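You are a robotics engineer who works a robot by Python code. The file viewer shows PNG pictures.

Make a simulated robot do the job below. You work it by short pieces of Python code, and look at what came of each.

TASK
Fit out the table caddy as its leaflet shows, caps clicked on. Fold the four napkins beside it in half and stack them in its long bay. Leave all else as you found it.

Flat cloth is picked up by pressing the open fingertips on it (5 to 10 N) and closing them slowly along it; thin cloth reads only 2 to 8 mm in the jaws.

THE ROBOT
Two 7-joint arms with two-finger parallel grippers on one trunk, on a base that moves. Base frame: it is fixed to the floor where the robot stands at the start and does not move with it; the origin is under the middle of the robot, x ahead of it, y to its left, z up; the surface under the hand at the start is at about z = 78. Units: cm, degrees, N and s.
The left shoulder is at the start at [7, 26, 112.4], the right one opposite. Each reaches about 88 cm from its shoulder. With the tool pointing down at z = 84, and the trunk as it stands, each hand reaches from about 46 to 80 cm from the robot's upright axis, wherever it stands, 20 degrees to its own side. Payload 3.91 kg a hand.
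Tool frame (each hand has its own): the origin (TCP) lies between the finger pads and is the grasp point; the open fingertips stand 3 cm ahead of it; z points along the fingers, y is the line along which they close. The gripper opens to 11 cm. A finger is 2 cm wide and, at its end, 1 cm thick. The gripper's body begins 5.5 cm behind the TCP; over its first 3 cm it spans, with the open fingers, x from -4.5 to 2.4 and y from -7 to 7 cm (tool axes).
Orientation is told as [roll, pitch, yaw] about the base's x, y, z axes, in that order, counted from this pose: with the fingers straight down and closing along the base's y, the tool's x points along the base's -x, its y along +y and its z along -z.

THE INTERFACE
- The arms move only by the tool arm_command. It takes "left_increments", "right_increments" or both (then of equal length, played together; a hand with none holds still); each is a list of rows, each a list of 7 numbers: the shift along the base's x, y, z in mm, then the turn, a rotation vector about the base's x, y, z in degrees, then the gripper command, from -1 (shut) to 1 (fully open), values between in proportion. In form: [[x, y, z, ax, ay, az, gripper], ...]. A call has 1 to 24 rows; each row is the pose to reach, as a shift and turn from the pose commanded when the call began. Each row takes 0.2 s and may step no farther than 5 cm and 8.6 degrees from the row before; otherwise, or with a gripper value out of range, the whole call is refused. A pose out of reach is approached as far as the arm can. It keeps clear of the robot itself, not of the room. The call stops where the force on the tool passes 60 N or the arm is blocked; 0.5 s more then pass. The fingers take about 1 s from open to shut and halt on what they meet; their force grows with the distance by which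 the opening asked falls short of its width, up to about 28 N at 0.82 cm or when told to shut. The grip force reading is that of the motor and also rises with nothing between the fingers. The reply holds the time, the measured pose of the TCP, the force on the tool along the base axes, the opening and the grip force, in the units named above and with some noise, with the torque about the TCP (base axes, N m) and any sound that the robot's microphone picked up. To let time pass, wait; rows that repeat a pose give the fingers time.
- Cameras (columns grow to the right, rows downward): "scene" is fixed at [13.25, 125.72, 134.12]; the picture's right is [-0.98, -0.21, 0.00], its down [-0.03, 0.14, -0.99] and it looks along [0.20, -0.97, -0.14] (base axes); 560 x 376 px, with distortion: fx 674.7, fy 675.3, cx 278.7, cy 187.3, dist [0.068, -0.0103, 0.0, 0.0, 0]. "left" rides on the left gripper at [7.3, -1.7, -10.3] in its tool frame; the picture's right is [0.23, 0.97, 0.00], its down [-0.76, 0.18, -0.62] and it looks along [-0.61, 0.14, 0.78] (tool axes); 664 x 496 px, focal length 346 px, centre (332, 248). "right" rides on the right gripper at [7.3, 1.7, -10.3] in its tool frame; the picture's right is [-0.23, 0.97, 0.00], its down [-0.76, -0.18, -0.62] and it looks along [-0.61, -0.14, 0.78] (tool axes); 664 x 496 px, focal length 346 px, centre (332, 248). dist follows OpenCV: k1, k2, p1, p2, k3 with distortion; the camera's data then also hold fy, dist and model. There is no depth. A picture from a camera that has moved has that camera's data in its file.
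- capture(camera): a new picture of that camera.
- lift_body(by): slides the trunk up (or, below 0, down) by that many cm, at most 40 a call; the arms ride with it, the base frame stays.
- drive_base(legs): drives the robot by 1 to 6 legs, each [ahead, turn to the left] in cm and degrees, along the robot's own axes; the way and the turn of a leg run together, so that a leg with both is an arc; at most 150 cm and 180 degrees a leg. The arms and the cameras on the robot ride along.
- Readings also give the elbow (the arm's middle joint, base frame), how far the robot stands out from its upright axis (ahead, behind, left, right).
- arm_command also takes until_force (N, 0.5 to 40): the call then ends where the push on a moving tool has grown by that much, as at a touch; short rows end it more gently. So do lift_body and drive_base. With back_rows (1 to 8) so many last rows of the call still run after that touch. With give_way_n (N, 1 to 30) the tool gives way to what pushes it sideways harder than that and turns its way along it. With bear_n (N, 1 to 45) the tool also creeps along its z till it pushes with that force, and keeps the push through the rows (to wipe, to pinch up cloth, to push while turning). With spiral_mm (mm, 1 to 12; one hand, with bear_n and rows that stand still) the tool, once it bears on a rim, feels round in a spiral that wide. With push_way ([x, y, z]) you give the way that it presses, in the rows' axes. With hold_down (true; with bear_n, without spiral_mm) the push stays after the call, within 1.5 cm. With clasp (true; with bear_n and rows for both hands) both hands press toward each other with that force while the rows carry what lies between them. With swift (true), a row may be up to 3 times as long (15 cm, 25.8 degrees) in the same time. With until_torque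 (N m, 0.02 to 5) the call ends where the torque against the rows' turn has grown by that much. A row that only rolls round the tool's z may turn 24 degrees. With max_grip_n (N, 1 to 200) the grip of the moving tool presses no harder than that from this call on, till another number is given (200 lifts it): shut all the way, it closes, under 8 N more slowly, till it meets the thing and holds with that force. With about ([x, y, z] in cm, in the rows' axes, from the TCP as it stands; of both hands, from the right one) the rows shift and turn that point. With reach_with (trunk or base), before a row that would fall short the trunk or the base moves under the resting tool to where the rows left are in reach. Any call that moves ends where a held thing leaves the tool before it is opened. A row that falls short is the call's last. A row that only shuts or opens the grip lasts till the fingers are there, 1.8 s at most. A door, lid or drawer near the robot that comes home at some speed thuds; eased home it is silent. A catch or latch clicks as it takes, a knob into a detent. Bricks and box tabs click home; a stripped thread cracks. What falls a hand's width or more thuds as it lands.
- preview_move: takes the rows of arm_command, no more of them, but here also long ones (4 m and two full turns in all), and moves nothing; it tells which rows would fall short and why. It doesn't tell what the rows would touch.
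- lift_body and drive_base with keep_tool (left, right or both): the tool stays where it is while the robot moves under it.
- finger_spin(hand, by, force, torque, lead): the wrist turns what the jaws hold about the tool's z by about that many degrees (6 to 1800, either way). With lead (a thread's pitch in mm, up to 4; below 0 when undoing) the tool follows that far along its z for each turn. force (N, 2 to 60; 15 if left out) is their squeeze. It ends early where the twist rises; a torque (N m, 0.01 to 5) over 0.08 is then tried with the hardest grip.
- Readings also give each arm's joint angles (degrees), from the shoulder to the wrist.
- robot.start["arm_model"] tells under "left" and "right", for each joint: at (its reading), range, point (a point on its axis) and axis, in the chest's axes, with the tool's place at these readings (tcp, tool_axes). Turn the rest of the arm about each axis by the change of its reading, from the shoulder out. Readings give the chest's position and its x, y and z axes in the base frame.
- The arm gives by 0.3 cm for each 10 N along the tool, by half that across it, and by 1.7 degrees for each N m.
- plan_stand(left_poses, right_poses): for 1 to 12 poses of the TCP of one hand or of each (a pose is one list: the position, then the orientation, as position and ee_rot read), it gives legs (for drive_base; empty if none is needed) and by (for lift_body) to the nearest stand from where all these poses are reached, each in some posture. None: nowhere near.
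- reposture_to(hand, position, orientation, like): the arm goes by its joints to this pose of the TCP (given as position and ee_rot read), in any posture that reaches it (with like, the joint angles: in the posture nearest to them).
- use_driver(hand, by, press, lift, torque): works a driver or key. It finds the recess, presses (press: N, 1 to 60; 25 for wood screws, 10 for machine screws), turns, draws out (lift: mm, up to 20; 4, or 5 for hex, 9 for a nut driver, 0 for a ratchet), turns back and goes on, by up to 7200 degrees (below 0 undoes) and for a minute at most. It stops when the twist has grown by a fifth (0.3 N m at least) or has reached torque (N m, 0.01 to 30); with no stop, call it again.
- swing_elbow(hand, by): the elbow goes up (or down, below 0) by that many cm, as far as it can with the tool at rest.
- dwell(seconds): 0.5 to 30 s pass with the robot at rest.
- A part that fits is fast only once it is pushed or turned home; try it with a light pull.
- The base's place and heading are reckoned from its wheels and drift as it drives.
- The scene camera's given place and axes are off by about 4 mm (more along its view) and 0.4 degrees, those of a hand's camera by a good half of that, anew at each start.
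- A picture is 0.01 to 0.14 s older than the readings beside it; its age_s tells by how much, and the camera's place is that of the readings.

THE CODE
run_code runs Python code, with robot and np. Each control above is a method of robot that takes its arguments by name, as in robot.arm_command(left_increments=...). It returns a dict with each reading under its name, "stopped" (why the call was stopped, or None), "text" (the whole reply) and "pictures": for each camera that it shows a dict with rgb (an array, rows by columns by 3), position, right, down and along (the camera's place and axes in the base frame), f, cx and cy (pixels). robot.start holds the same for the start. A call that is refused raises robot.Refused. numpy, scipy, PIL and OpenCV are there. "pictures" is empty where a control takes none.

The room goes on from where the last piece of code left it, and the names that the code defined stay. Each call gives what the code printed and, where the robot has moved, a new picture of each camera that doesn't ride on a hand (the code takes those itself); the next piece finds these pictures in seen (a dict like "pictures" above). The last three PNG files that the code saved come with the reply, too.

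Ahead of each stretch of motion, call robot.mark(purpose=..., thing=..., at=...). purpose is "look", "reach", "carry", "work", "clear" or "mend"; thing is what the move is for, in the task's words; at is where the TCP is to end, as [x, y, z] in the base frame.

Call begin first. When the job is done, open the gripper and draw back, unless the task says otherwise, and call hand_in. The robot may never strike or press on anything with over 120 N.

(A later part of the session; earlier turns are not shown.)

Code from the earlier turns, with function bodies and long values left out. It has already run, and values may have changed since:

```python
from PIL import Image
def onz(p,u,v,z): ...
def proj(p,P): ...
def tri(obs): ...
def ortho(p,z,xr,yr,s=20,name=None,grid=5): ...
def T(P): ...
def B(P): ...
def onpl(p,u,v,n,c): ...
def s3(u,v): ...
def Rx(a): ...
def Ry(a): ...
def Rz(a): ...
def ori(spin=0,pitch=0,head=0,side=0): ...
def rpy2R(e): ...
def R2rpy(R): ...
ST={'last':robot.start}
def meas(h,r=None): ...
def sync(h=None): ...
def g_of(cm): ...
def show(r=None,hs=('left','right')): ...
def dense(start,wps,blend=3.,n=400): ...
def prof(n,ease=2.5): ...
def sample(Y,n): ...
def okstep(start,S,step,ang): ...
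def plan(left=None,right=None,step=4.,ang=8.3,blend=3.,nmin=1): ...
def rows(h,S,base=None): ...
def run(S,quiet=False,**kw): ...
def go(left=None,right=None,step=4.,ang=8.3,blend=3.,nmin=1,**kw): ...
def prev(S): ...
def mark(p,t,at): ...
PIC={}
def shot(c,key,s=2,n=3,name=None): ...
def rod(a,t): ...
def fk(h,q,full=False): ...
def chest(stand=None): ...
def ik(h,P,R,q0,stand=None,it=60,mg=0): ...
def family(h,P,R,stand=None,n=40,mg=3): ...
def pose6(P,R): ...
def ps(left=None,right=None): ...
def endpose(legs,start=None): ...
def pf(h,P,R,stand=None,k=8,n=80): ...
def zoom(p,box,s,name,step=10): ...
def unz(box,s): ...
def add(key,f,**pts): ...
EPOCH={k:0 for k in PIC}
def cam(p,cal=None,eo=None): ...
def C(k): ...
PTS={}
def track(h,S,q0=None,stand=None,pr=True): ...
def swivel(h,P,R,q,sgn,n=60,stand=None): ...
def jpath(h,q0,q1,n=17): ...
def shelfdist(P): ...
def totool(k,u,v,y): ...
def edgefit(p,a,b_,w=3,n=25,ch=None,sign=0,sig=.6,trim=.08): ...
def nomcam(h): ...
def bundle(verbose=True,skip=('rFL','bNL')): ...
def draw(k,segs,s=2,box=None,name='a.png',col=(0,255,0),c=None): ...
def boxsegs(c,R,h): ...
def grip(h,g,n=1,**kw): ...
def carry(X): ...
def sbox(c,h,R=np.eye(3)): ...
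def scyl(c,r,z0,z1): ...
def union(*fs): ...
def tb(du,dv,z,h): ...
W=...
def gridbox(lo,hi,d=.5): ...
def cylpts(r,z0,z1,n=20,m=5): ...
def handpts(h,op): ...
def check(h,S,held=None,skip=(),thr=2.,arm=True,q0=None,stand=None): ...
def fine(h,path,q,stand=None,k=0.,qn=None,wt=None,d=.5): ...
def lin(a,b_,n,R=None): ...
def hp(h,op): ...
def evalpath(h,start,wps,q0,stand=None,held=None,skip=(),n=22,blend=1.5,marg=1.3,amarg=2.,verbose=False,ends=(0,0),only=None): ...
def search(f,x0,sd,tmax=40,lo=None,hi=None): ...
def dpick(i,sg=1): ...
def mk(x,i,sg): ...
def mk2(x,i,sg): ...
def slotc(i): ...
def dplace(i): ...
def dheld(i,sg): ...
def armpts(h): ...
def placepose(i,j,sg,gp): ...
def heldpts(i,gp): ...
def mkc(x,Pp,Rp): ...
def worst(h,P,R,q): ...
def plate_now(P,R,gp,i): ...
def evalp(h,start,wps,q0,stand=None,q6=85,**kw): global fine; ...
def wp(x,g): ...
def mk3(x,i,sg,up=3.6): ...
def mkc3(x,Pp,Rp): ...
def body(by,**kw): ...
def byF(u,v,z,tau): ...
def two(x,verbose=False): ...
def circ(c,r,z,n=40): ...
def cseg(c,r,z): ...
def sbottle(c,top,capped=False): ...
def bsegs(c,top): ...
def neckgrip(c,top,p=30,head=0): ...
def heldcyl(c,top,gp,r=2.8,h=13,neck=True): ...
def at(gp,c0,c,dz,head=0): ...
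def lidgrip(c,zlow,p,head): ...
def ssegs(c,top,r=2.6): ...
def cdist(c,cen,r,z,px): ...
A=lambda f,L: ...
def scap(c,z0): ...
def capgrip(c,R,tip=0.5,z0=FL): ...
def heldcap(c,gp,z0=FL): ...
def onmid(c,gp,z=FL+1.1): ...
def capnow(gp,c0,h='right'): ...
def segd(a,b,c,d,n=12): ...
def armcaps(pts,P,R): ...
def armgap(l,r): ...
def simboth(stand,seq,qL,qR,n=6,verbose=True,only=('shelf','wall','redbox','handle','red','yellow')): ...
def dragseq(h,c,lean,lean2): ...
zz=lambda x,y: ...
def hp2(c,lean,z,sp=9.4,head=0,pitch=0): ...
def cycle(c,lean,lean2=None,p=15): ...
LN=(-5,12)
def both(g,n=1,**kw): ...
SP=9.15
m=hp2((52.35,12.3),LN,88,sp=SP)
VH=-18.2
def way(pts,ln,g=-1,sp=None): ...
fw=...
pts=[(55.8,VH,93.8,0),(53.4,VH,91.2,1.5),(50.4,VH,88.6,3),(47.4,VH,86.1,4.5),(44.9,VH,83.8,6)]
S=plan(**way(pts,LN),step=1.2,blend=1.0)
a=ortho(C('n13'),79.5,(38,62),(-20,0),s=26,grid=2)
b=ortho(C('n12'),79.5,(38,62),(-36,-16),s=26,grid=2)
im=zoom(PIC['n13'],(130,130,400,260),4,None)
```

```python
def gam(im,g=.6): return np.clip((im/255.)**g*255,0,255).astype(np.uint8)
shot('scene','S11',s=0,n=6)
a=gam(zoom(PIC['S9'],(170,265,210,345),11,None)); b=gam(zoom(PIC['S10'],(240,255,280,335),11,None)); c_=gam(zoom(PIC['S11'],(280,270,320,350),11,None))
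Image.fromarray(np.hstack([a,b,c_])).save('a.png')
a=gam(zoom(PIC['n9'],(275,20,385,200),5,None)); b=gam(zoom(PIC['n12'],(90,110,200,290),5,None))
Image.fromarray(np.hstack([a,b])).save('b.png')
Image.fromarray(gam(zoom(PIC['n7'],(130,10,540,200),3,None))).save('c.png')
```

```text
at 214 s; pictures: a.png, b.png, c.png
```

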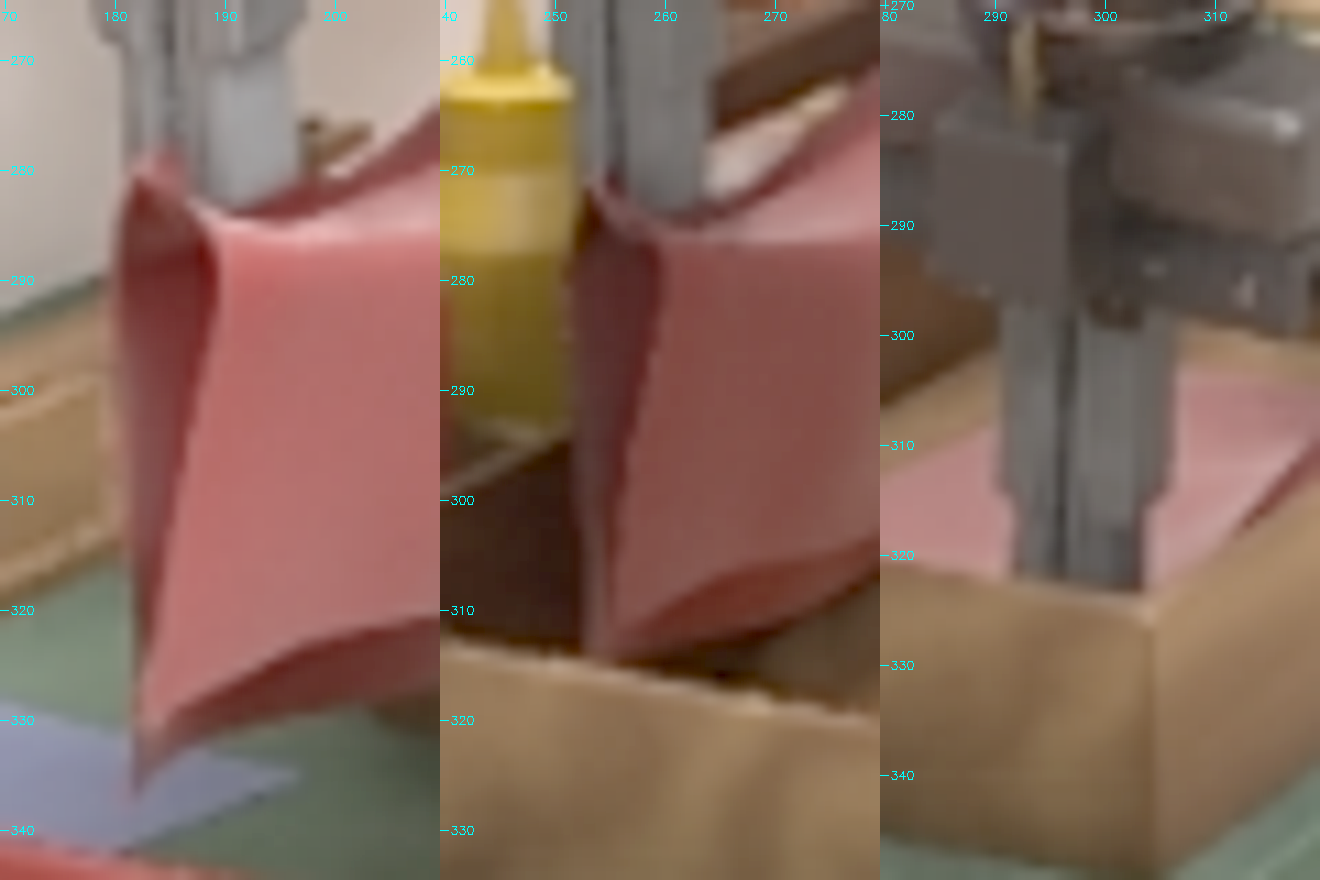

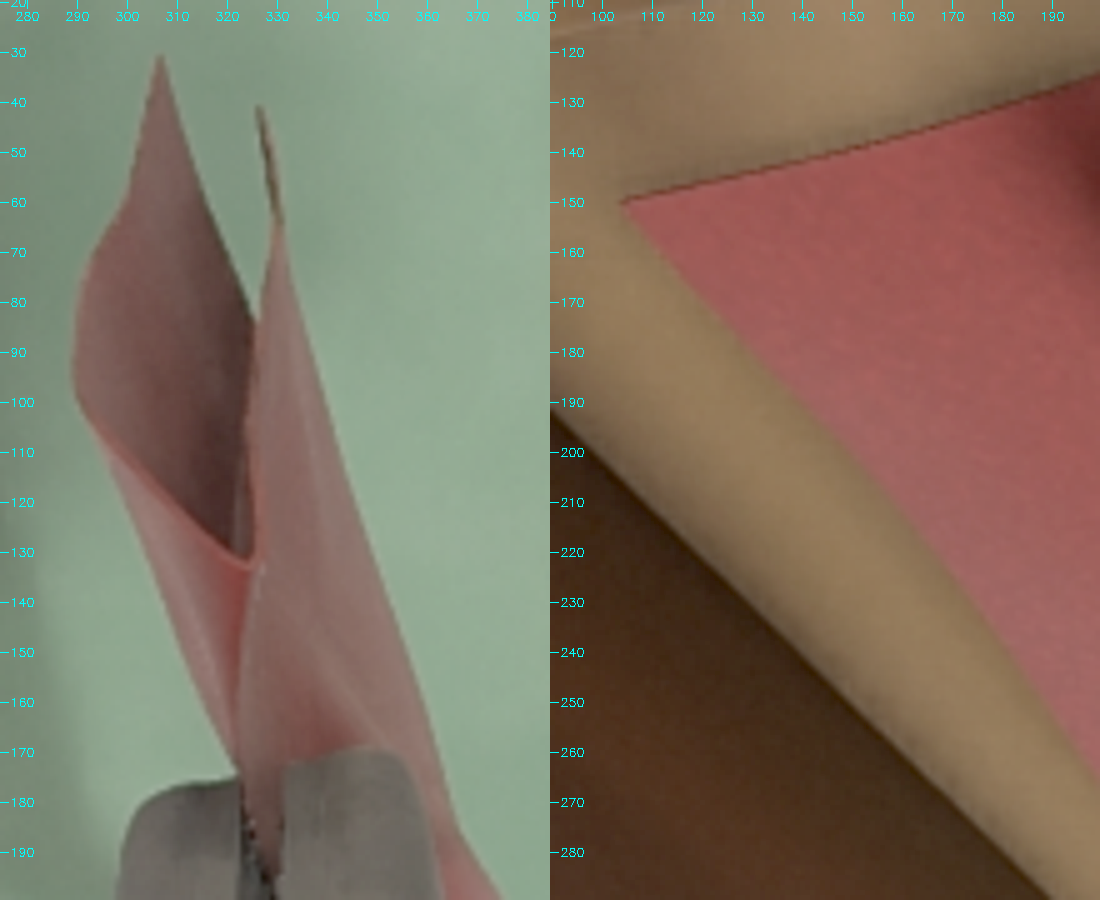

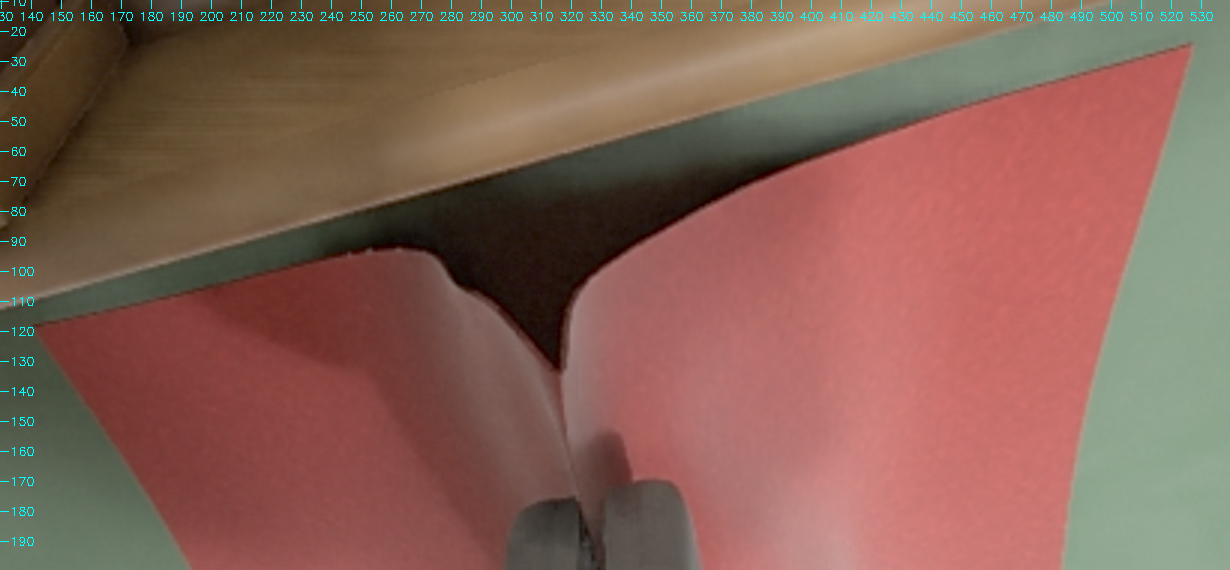

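```python
for v in (-8,-18,-28):
    us=np.arange(38,44,.05); d=W['tray'](np.c_[us,np.full(len(us),v),np.full(len(us),83.)]); print(v,us[d<=0].min().round(2),us[d<=0].max().round(2))
    us=np.arange(56,60,.05); d=W['long'](np.c_[us,np.full(len(us),v),np.full(len(us),83.)]); print('   long',us[d<=0].min().round(2),us[d<=0].max().round(2))
zs=np.arange(80,88,.05); d=W['tray'](np.c_[np.full(len(zs),40.4),np.full(len(zs),-18),zs]); print(zs[d<=0].max())
vs=np.arange(-38,2,.05); d=W['tray'](np.c_[np.full(len(vs),48),vs,np.full(len(vs),83.)]); m=vs[d<=0]; print(m[m<-18].min(),m[m<-18].max(),m[m>-18].min(),m[m>-18].max())
a=ortho(C('n11'),84.3,(37,47),(-22,0),s=28,grid=1); b=ortho(C('n10'),84.3,(37,47),(-36,-14),s=28,grid=1)
c_=ortho(C('n13'),84.3,(37,47),(-22,0),s=28,grid=1); d_=ortho(C('n12'),84.3,(37,47),(-36,-14),s=28,grid=1)
Image.fromarray(gam(np.vstack([np.hstack([a,b]),np.hstack([c_,d_])]))).save('a.png')
```

```text
-8 39.3 39.95
   long 57.85 58.35
-18 39.4 40.05
   long 57.95 58.5
-28 39.5 40.15
   long 58.1 58.6
Traceback (most recent call last):
  File "code143", line 4, in <module>
    zs=np.arange(80,88,.05); d=W['tray'](np.c_[np.full(len(zs),40.4),np.full(len(zs),-18),zs]); print(zs[d<=0].max())
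                                                                                                      ~~~~~~~~~~~~^^
ValueError: zero-size array to reduction operation maximum which has no identity
at 214 s; pictures: none, as the robot has not moved
```

```python
vs=np.arange(-38,2,.05); d=W['tray'](np.c_[np.full(len(vs),48),vs,np.full(len(vs),83.)]); m=vs[d<=0]; print(m[m<-18].min(),m[m<-18].max(),m[m>-18].min(),m[m>-18].max())
a=ortho(C('n11'),84.3,(37,47),(-22,0),s=28,grid=1); b=ortho(C('n10'),84.3,(37,47),(-36,-14),s=28,grid=1)
c_=ortho(C('n13'),84.3,(37,47),(-22,0),s=28,grid=1); d_=ortho(C('n12'),84.3,(37,47),(-36,-14),s=28,grid=1)
Image.fromarray(gam(np.vstack([np.hstack([a,b]),np.hstack([c_,d_])]))).save('a.png')
print({k:v.round(2) for k,v in PTS.items()})
```

```text
-34.35000000000021 -33.700000000000244 -3.3500000000019696 -2.7000000000020066
{'bNL': array([67.99, 26.14, 76.32]), 'bNR': array([66.46,  0.68, 78.21]), 'blue': array([ 71.53, -15.16,  86.86]), 'd1l': array([80.49, -3.54, 86.  ]), 'd2r': array([ 80.64, -21.7 ,  86.12]), 'd3l': array([ 80.72, -24.66,  86.15]), 'd3r': array([ 80.81, -32.22,  86.05]), 'green': array([ 73.22, -22.98,  87.82]), 'oNL': array([ 67.07, -36.44,  78.46]), 'oNR': array([ 66.96, -61.27,  78.44]), 'rFL': array([66.26, 25.44, 76.33]), 'rFR': array([64.74,  0.07, 78.3 ]), 'rNL': array([39.64, 25.3 , 78.28]), 'rNR': array([39.54,  0.37, 78.17]), 'ribLf': array([58.6 , -3.55, 83.96]), 'ribLn': array([57.36, -3.63, 84.05]), 'ribRf': array([ 59.01, -33.29,  84.06]), 'ribRn': array([ 57.75, -33.34,  84.06]), 'rtip': array([53.46, -5.22, 83.08]), 's2l': array([ 65.86, -17.73,  83.98]), 's2r': array([ 65.88, -18.98,  83.99]), 's3l': array([ 66.  , -25.37,  83.94]), 's3r': array([ 66.  , -26.59,  83.97]), 'yFL': array([ 65.56, -37.12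,  78.44]), 'yFR': array([ 65.43, -62.09,  78.36]), 'yneck': array([ 72.51, -30.62,  91.34]), 'ytip': array([ 54.46, -17.51,  83.07]), 'DR': array([ 88.05, -32.94,  86.57]), 'd1r': array([ 80.67, -11.08,  86.03]), 'd2l': array([ 80.57, -14.14,  86.12]), 'postL': array([ 87.9 , -11.88,  86.54]), 'postR': array([ 88.12, -23.57,  86.53]), 'DL': array([87.66, -2.66, 86.57]), 'barL': array([ 87.97, -11.28,  93.44]), 'barR': array([ 87.78, -24.25,  93.4 ]), 'rneck': array([72.88, -4.26, 91.39]), 's1l': array([ 65.74, -10.11,  83.98]), 's1r': array([ 65.69, -11.45,  84.12])}
at 214 s; pictures: a.png
```

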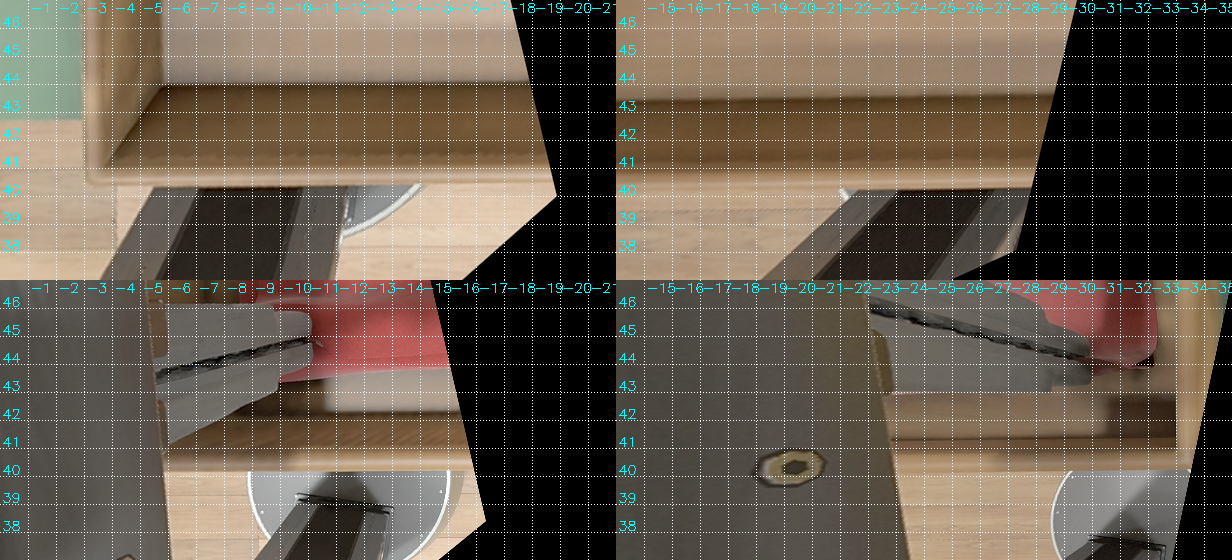

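```python
W['tray']=union(sbox(np.array([40.62,-18.5,81.35]),np.array([.45,15.9,2.95])),sbox(np.array([53.5,-3.0,81.35]),np.array([13.3,.4,2.95])),sbox(np.array([53.6,-34.0,81.35]),np.array([13.4,.4,2.95])),sbox(np.array([66.5,-18.5,81.35]),np.array([.5,15.9,2.95])))
W['floor']=sbox(np.array([53.5,-18.5,78.85]),np.array([13.3,15.9,.42]))
def clear(h,P,R,op,only):
    out={}
    for k,X in handpts(h,op).items():
        Y=X@R.T+P
        if k=='fing': Y=np.vstack([Y,(X[X[:,2]>2.4]+[0,0,.4])@R.T+P])
        for w in only:
            d=W[w](Y).min()
            if d<2: out[k+'/'+w]=round(float(d),1)
    return out
qL=ST['last']['left_joint angles']; qR=ST['last']['right_joint angles']
for p,ut,zt in ((30,46.5,84.0),(40,47.2,84.2),(45,47.6,84.3)):
  for lb in ((-5,12),(-12,10)):
    H=hp2((ut,VH),lb,zt,sp=SP,pitch=p)
    print('== p',p,lb,[clear(h,*H[i],op,('tray','floor','table')) for op in (.2,1.4) for i,h in enumerate(('left','right'))])
    seq=[('touch',*hp2((56.2,VH),lb,93.5,sp=SP)),('mid',*hp2((52,VH),lb,88.5,sp=SP,pitch=p*.6)),('lay',*H)]
    c,q=simboth(None,seq,qL,qR,verbose=False); print('   cost %.1f'%c,q)
```

```text
== p 30 (-5, 12) [{'fing/tray': 1.4, 'fing/floor': 1.2}, {'fing/tray': 1.4, 'fing/floor': 1.2, 'body/tray': 2.0}, {'fing/tray': 0.9, 'fing/floor': 0.9, 'fing/table': 1.8}, {'fing/tray': 0.9, 'fing/floor': 0.9, 'fing/table': 1.8, 'body/tray': 2.0}]
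   cost 1.2 {'left': array([  55.77,  -19.83, -128.14,   77.05,  -66.42,  -55.61,  -67.3 ]), 'right': array([  42.04,   51.15, -109.95,  106.36,    6.64,  -38.04,   -0.08])}
== p 30 (-12, 10) [{'fing/tray': 1.4, 'fing/floor': 1.2, 'body/tray': 1.8}, {'fing/tray': 1.4, 'fing/floor': 1.2}, {'fing/tray': 0.9, 'fing/floor': 0.9, 'fing/table': 1.8, 'body/tray': 1.8}, {'fing/tray': 0.9, 'fing/floor': 0.9, 'fing/table': 1.8}]
   cost 0.0 {'left': array([  56.02,  -12.87, -127.13,   84.57,  -52.84,  -62.18,  -79.44]), 'right': array([  42.74,   50.27, -111.25,  106.91,    7.29,  -41.31,    0.35])}
== p 40 (-5, 12) [{'fing/tray': 1.1, 'fing/floor': 1.3, 'body/tray': 1.3}, {'fing/tray': 1.1, 'fing/floor': 1.3, 'body/tray': 1.1}, {'fing/tray': 0.5, 'fing/floor': 0.9, 'fing/table': 1.8, 'body/tray': 1.3}, {'fing/tray': 0.5, 'fing/floor': 0.9, 'fing/table': 1.8, 'body/tray': 1.1}]
   cost 2.5 {'left': array([  50.6 ,  -22.  , -129.36,   71.85,  -72.59,  -66.84,  -63.36]), 'right': array([  35.55,   50.36, -110.98,  104.06,   27.22,  -35.13,  -15.38])}
== p 40 (-12, 10) [{'fing/tray': 1.1, 'fing/floor': 1.3, 'body/tray': 0.8}, {'fing/tray': 1.1, 'fing/floor': 1.3, 'body/tray': 1.2}, {'fing/tray': 0.5, 'fing/floor': 0.9, 'fing/table': 1.8, 'body/tray': 0.8}, {'fing/tray': 0.5, 'fing/floor': 0.9, 'fing/table': 1.8, 'body/tray': 1.2}]
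   cost 0.0 {'left': array([  52.64,  -15.7 , -130.02,   80.93,  -56.6 ,  -72.54,  -75.98]), 'right': array([  36.25,   49.37, -112.74,  104.51,   29.39,  -38.33,  -15.98])}
== p 45 (-5, 12) [{'fing/tray': 0.9, 'fing/floor': 1.3, 'body/tray': 0.8}, {'fing/tray': 0.9, 'fing/floor': 1.3, 'body/tray': 0.6}, {'fing/tray': 0.3, 'fing/floor': 0.9, 'fing/table': 1.8, 'body/tray': 0.8}, {'fing/tray': 0.3, 'fing/floor': 0.9, 'fing/table': 1.8, 'body/tray': 0.6}]
   cost 2.5 {'left': array([  47.3 ,  -22.  , -128.42,   68.51,  -74.2 ,  -73.76,  -64.18]), 'right': array([  32.53,   49.27, -111.16,  101.89,   35.85,  -32.18,  -21.23])}
== p 45 (-12, 10) [{'fing/tray': 0.9, 'fing/floor': 1.3, 'body/tray': 0.3}, {'fing/tray': 0.9, 'fing/floor': 1.3, 'body/tray': 0.7}, {'fing/tray': 0.3, 'fing/floor': 0.9, 'fing/table': 1.8, 'body/tray': 0.3}, {'fing/tray': 0.3, 'fing/floor': 0.9, 'fing/table': 1.8, 'body/tray': 0.7}]
   cost 0.2 {'left': array([  50.71,  -16.98, -131.52,   78.29,  -58.08,  -77.35,  -74.74]), 'right': array([  33.22,   48.21, -113.02,  102.26,   38.43,  -35.29,  -22.08])}
at 214 s; pictures: none, as the robot has not moved
```

```python
mark('mend','red napkin',[56.2,VH,94.6])
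LB=(-8,11)
def way2(pts,g=-1,sp=None):
    "pts: (u,v,z,pitch,(leanL,leanR),head)"
    L=[hp2(p[:2],p[4],p[2],sp=sp or SP,pitch=p[3],head=p[5] if len(p)>5 else 0) for p in pts]
    gs=g if isinstance(g,list) else [g]*len(pts)
    return dict(left=[(*x[0],k) for x,k in zip(L,gs)],right=[(*x[1],k) for x,k in zip(L,gs)])
S=plan(**way2([(48,VH,88.5,4,LN),(53,VH,93.3,1,LN),(56.1,VH,94.7,0,LN)]),step=1.7,blend=1.5); print(len(S['left']))
r=run(S)
shot('left','n14'); EPOCH['n14']=2
shot('right','n15'); EPOCH['n15']=2
shot('scene','S12',s=0); zoom(PIC['S12'],(200,220,380,360),5,'c.png');
```

```text
12
t 216.9 stopped: None
  left uvz [56.07 -8.7  94.74] rpy [ 0.1  5.  90. ] F [ 0.2 -1.3 -0.7] M [-0.03  0.03  0.  ] open 0.18 grip 27.6 elbow [ 56.13  15.5  129.8 ] q [74.8, -6.5, -108.9, 75.3, -64.6, -10.3, -90.2]
  right uvz [ 56.1  -28.    94.72] rpy [ -0.2 -11.6  90. ] F [-0.26  1.17 -0.1 ] M [ 0.   -0.04  0.01] open 0.18 grip 26.8 elbow [ 41.18 -48.82 130.2 ] q [72.4, 38.0, -102.4, 93.1, -58.8, -6.9, 43.9]
  | left joints allow a turn about the tool's z of: [100.0, -270.0]
  | right joints allow a turn about the tool's z of: [140.0, -230.0]
  | stops so far: 1
at 218 s; pictures: scene, n14.png, n15.png, c.png
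```

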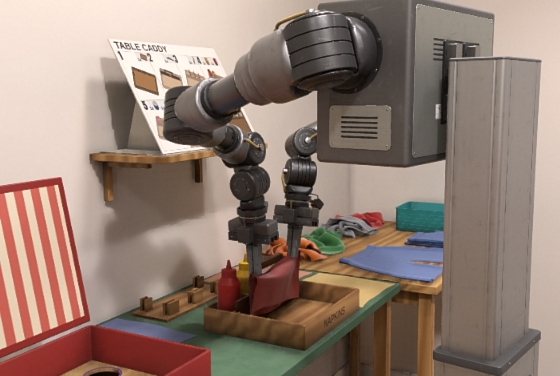

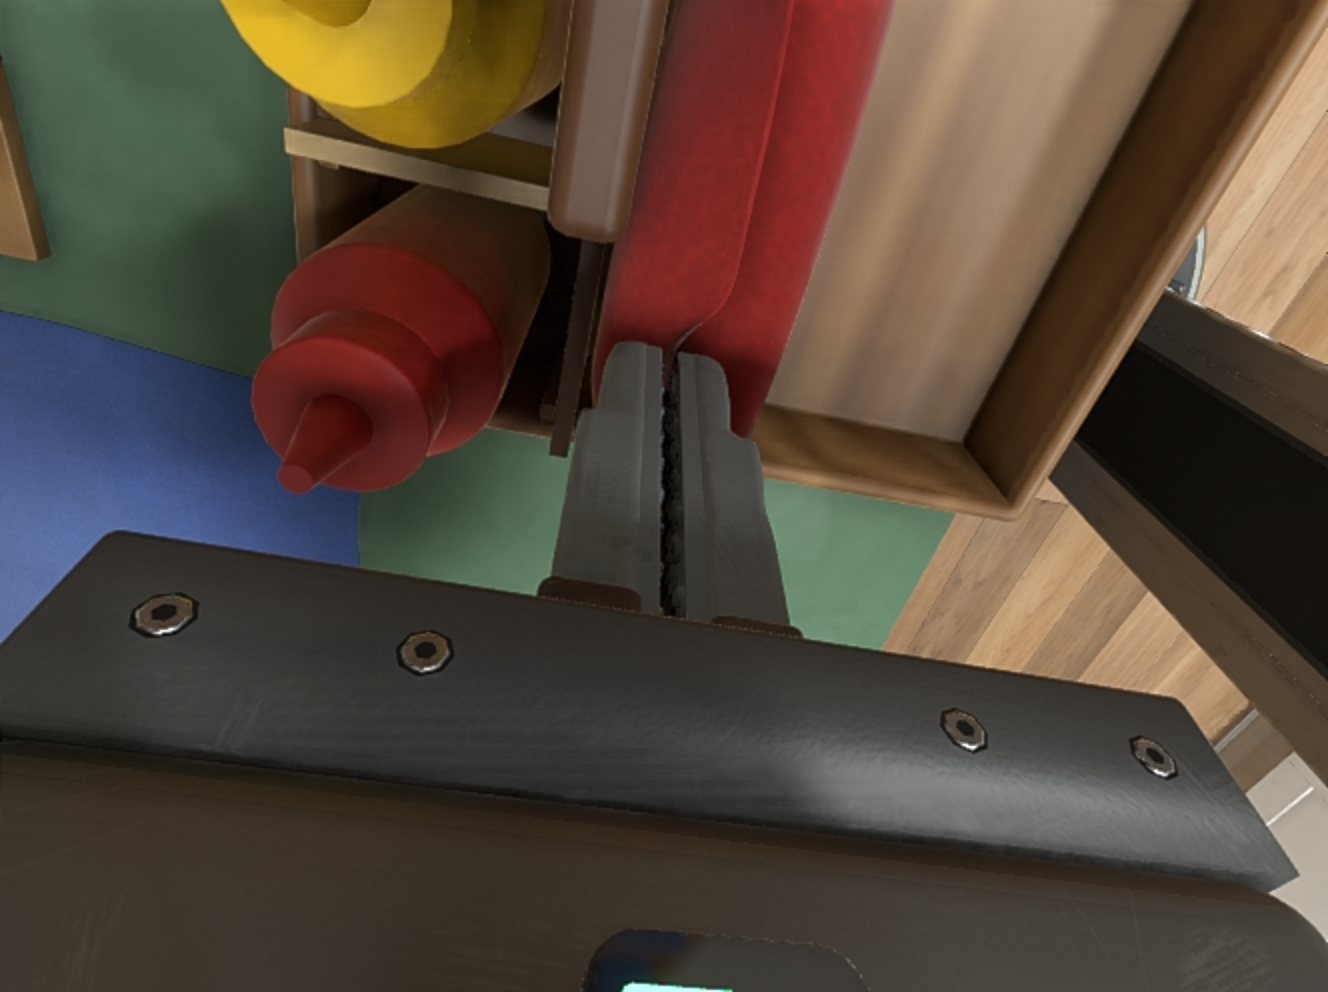

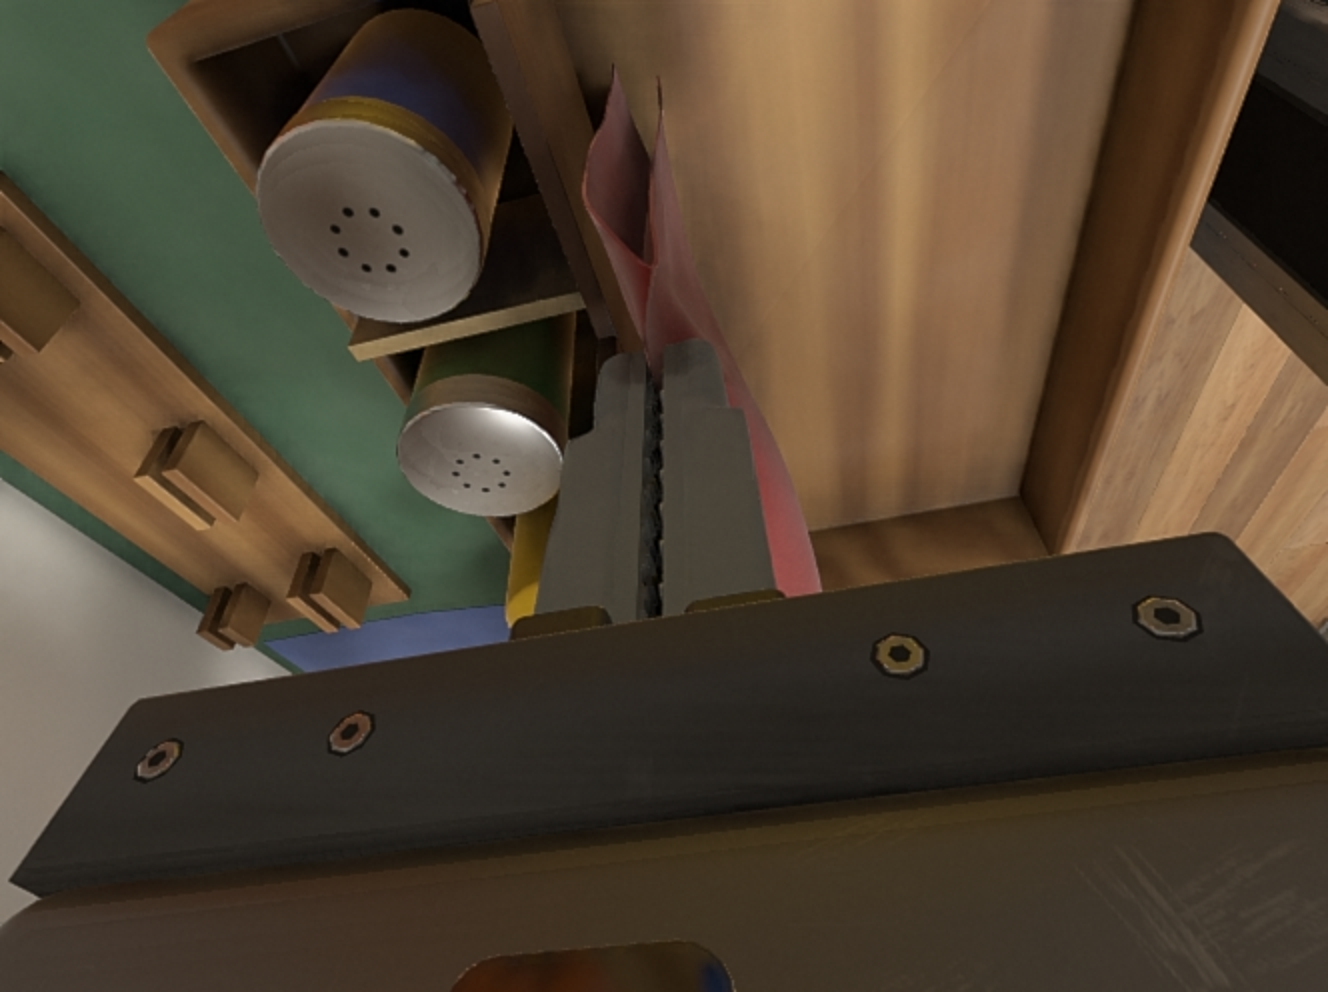

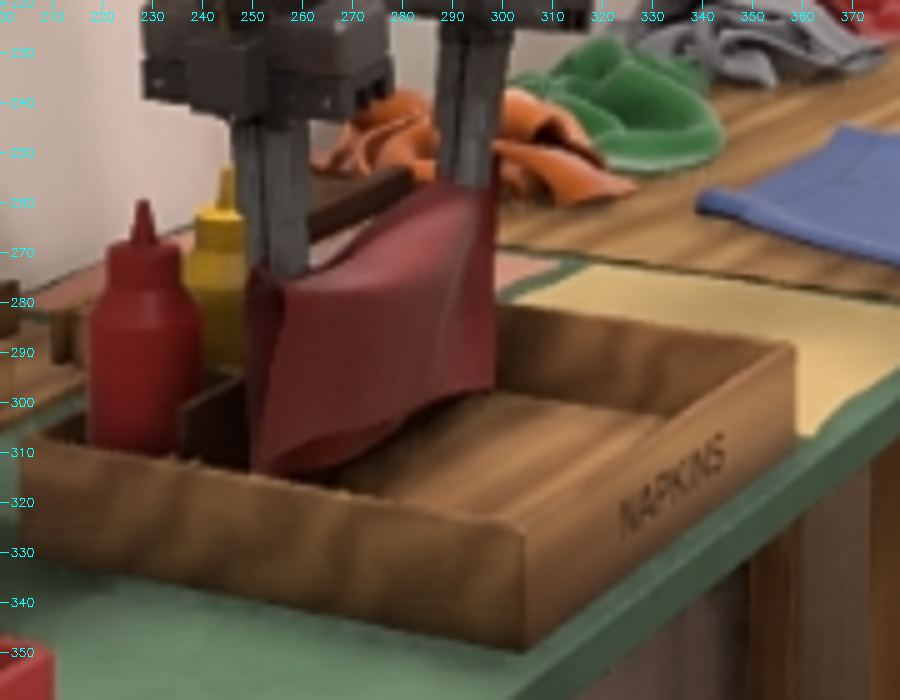

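```python
mark('carry','red napkin',[47.5,VH,84.2])
pts=[(56.3,VH,93.3,5,LN),(54.5,VH,90.7,15,(-6,12)),(52.2,VH,88.2,24,(-7,11.5))]
S=plan(**way2(pts),step=1.2,ang=3.5,blend=1.0); print(len(S['left'])); prev(S)
r=run(S)
shot('left','n16'); EPOCH['n16']=2
shot('right','n17'); EPOCH['n17']=2
```

```text
11
11 rows: every row is in reach
t 220.6 stopped: None
  left uvz [50.97 -8.61 88.04] rpy [-23.7   6.1  87.3] F [-0.28 -1.77 -0.5 ] M [-0.06 -0.03  0.  ] open 0.18 grip 27.9 elbow [ 52.24  13.23 122.9 ] q [63.7, -11.0, -118.0, 83.0, -62.8, -47.4, -79.0]
  right uvz [ 51.01 -28.05  87.96] rpy [-24.2 -10.2  94.6] F [-0.44  1.75 -0.1 ] M [ 0.03 -0.03  0.03] open 0.18 grip 26.8 elbow [ 32.35 -53.06 124.1 ] q [55.2, 48.6, -106.3, 106.1, -21.0, -35.7, 21.0]
  | left joints allow a turn about the tool's z of: [110.0, -360.0]
  | right joints allow a turn about the tool's z of: [160.0, -210.0]
  | stops so far: 1
at 221 s; pictures: scene, n16.png, n17.png
```

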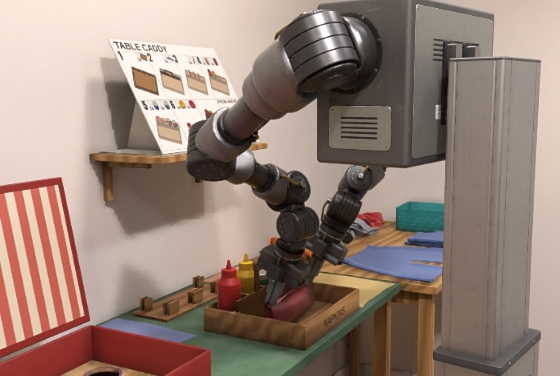

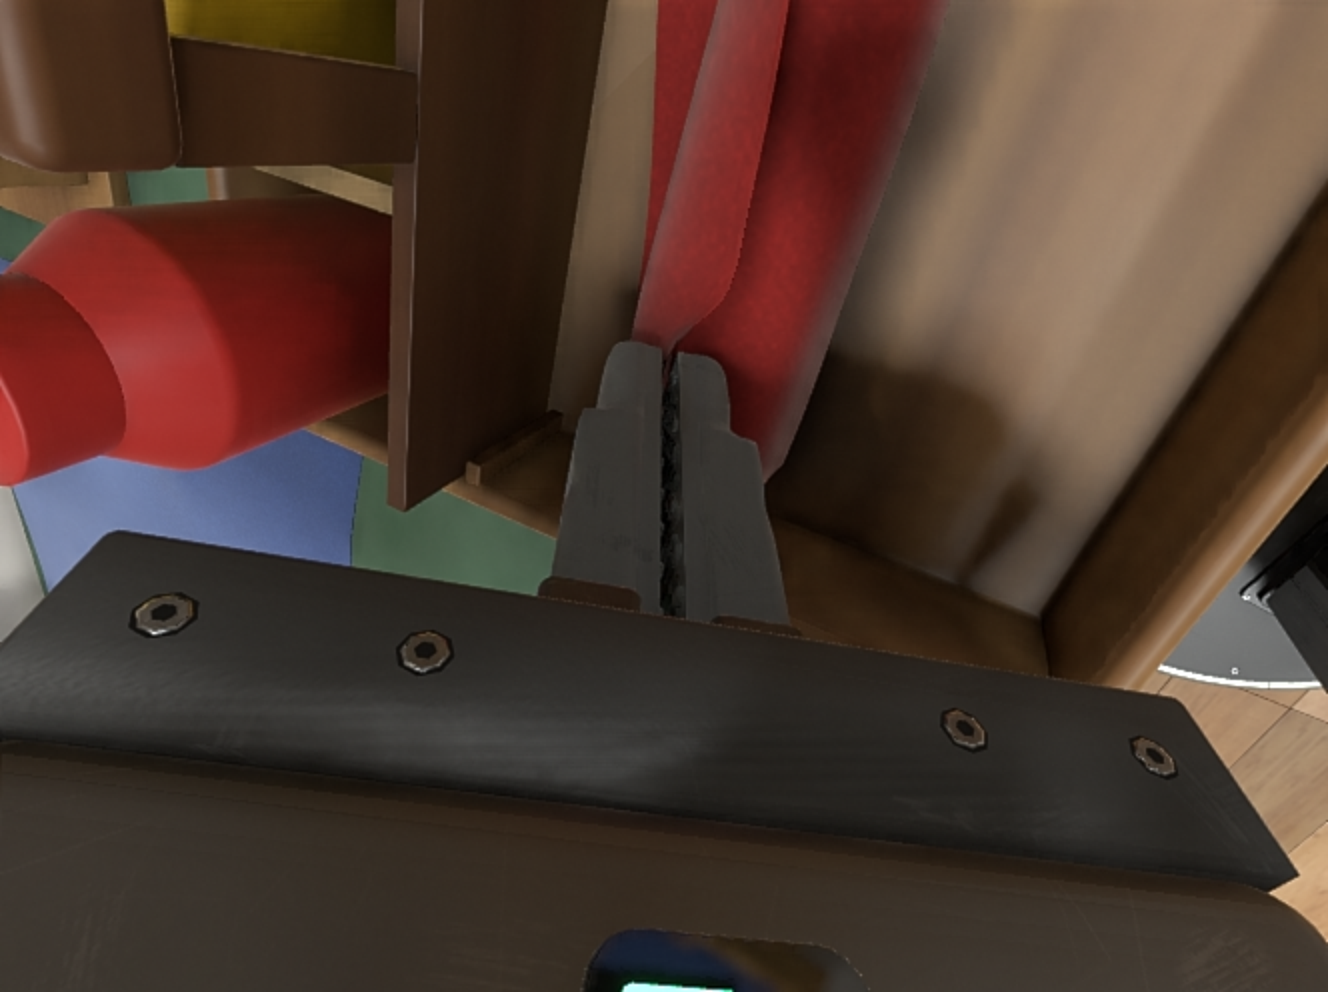

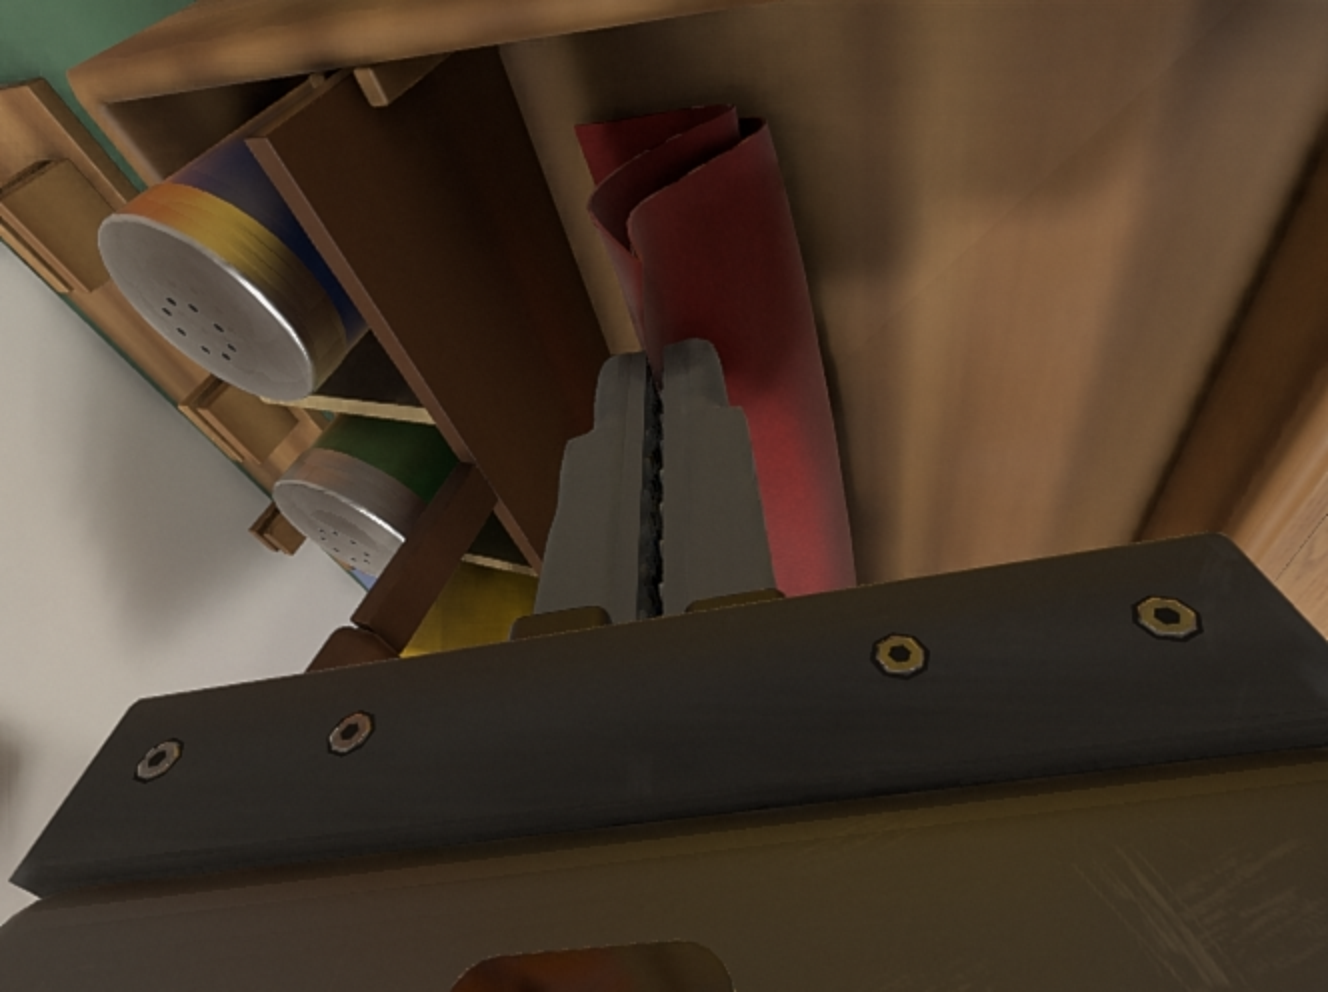

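```python
c=C('n17')
print(onz(c,*zz(575,125),79.6),onz(c,*zz(735,106),79.7),onz(c,*zz(765,120),79.5),onz(c,*zz(850,560),79.6))
c=C('n16')
print(onz(c,*zz(657,0),79.6),onz(c,*zz(646,250),79.6),onz(c,*zz(784,463),79.6),onz(c,*zz(948,0),79.6))
Image.fromarray(gam(zoom(PIC['n17'],(270,35,410,195),6,None))).save('a.png')
```

```text
[ 56.28 -30.36  79.6 ] [ 51.94 -30.56  79.7 ] [ 51.35 -30.13  79.5 ] [ 49.76 -12.64  79.6 ]
[ 56.34 -16.09  79.6 ] [ 55.27 -10.26  79.6 ] [49.46 -5.56 79.6 ] [ 49.58 -17.35  79.6 ]
at 221 s; pictures: a.png
```

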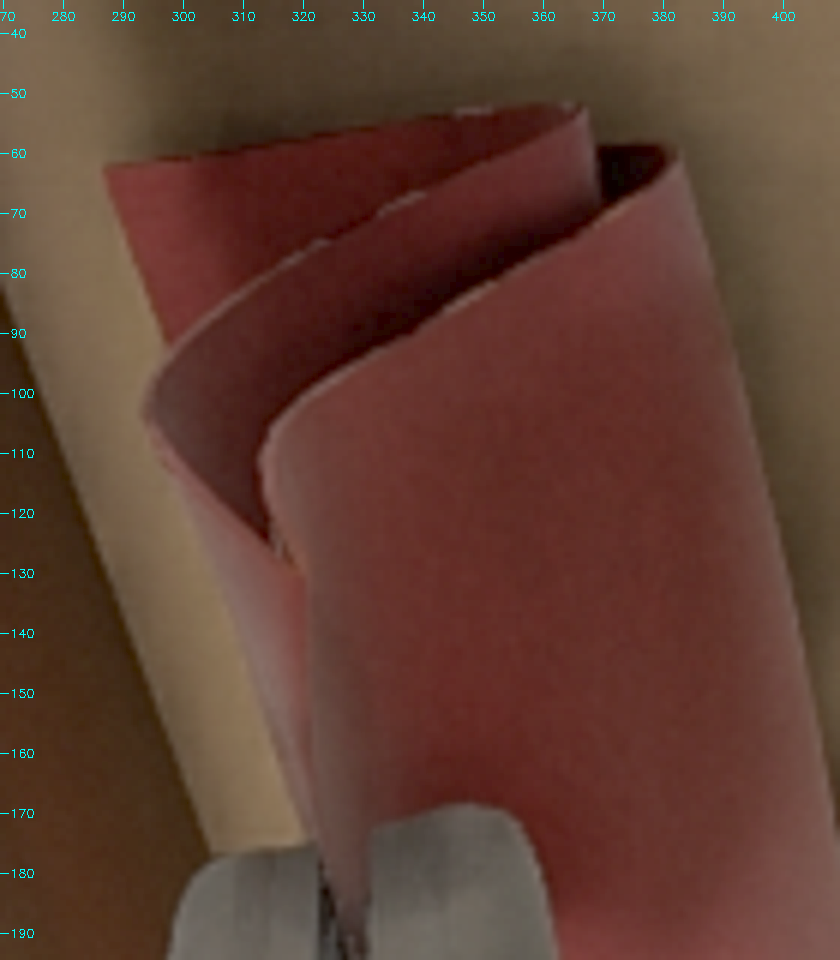

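```python
pts=[(49.4,VH,86.5,32,(-7.5,11.2)),(47.3,VH,84.2,38,LB)]
S=plan(**way2(pts),step=1.2,ang=3.5,blend=1.0); print(len(S['left'])); prev(S)
r=run(S)
shot('left','n18'); EPOCH['n18']=2
shot('right','n19'); EPOCH['n19']=2
a=ortho(C('n18'),79.5,(38,62),(-20,0),s=26,grid=2); b=ortho(C('n19'),79.5,(38,62),(-36,-16),s=26,grid=2)
Image.fromarray(gam(np.hstack([a,b]))).save('a.png')
```

```text
9
9 rows: every row is in reach
t 222.9 stopped: None
  left uvz [45.49 -8.56 83.62] rpy [-38.3   6.2  85.4] F [-0.67 -2.2  -0.9 ] M [-0.03 -0.1   0.03] open 0.18 grip 27.8 elbow [ 46.    13.05 115.1 ] q [48.1, -12.8, -119.7, 78.0, -59.6, -74.7, -84.3]
  right uvz [ 45.5  -28.01  83.59] rpy [-38.1  -8.5  96.9] F [-0.13  1.74  0.3 ] M [-0.01  0.02  0.02] open 0.18 grip 26.9 elbow [ 25.68 -52.84 118.8 ] q [37.7, 50.0, -111.7, 104.4, 23.2, -37.6, -11.9]
  | left joints allow a turn about the tool's z of: [30.0, -340.0]
  | right joints allow a turn about the tool's z of: [200.0, -170.0]
  | stops so far: 1
at 223 s; pictures: scene, n18.png, n19.png, a.png
```

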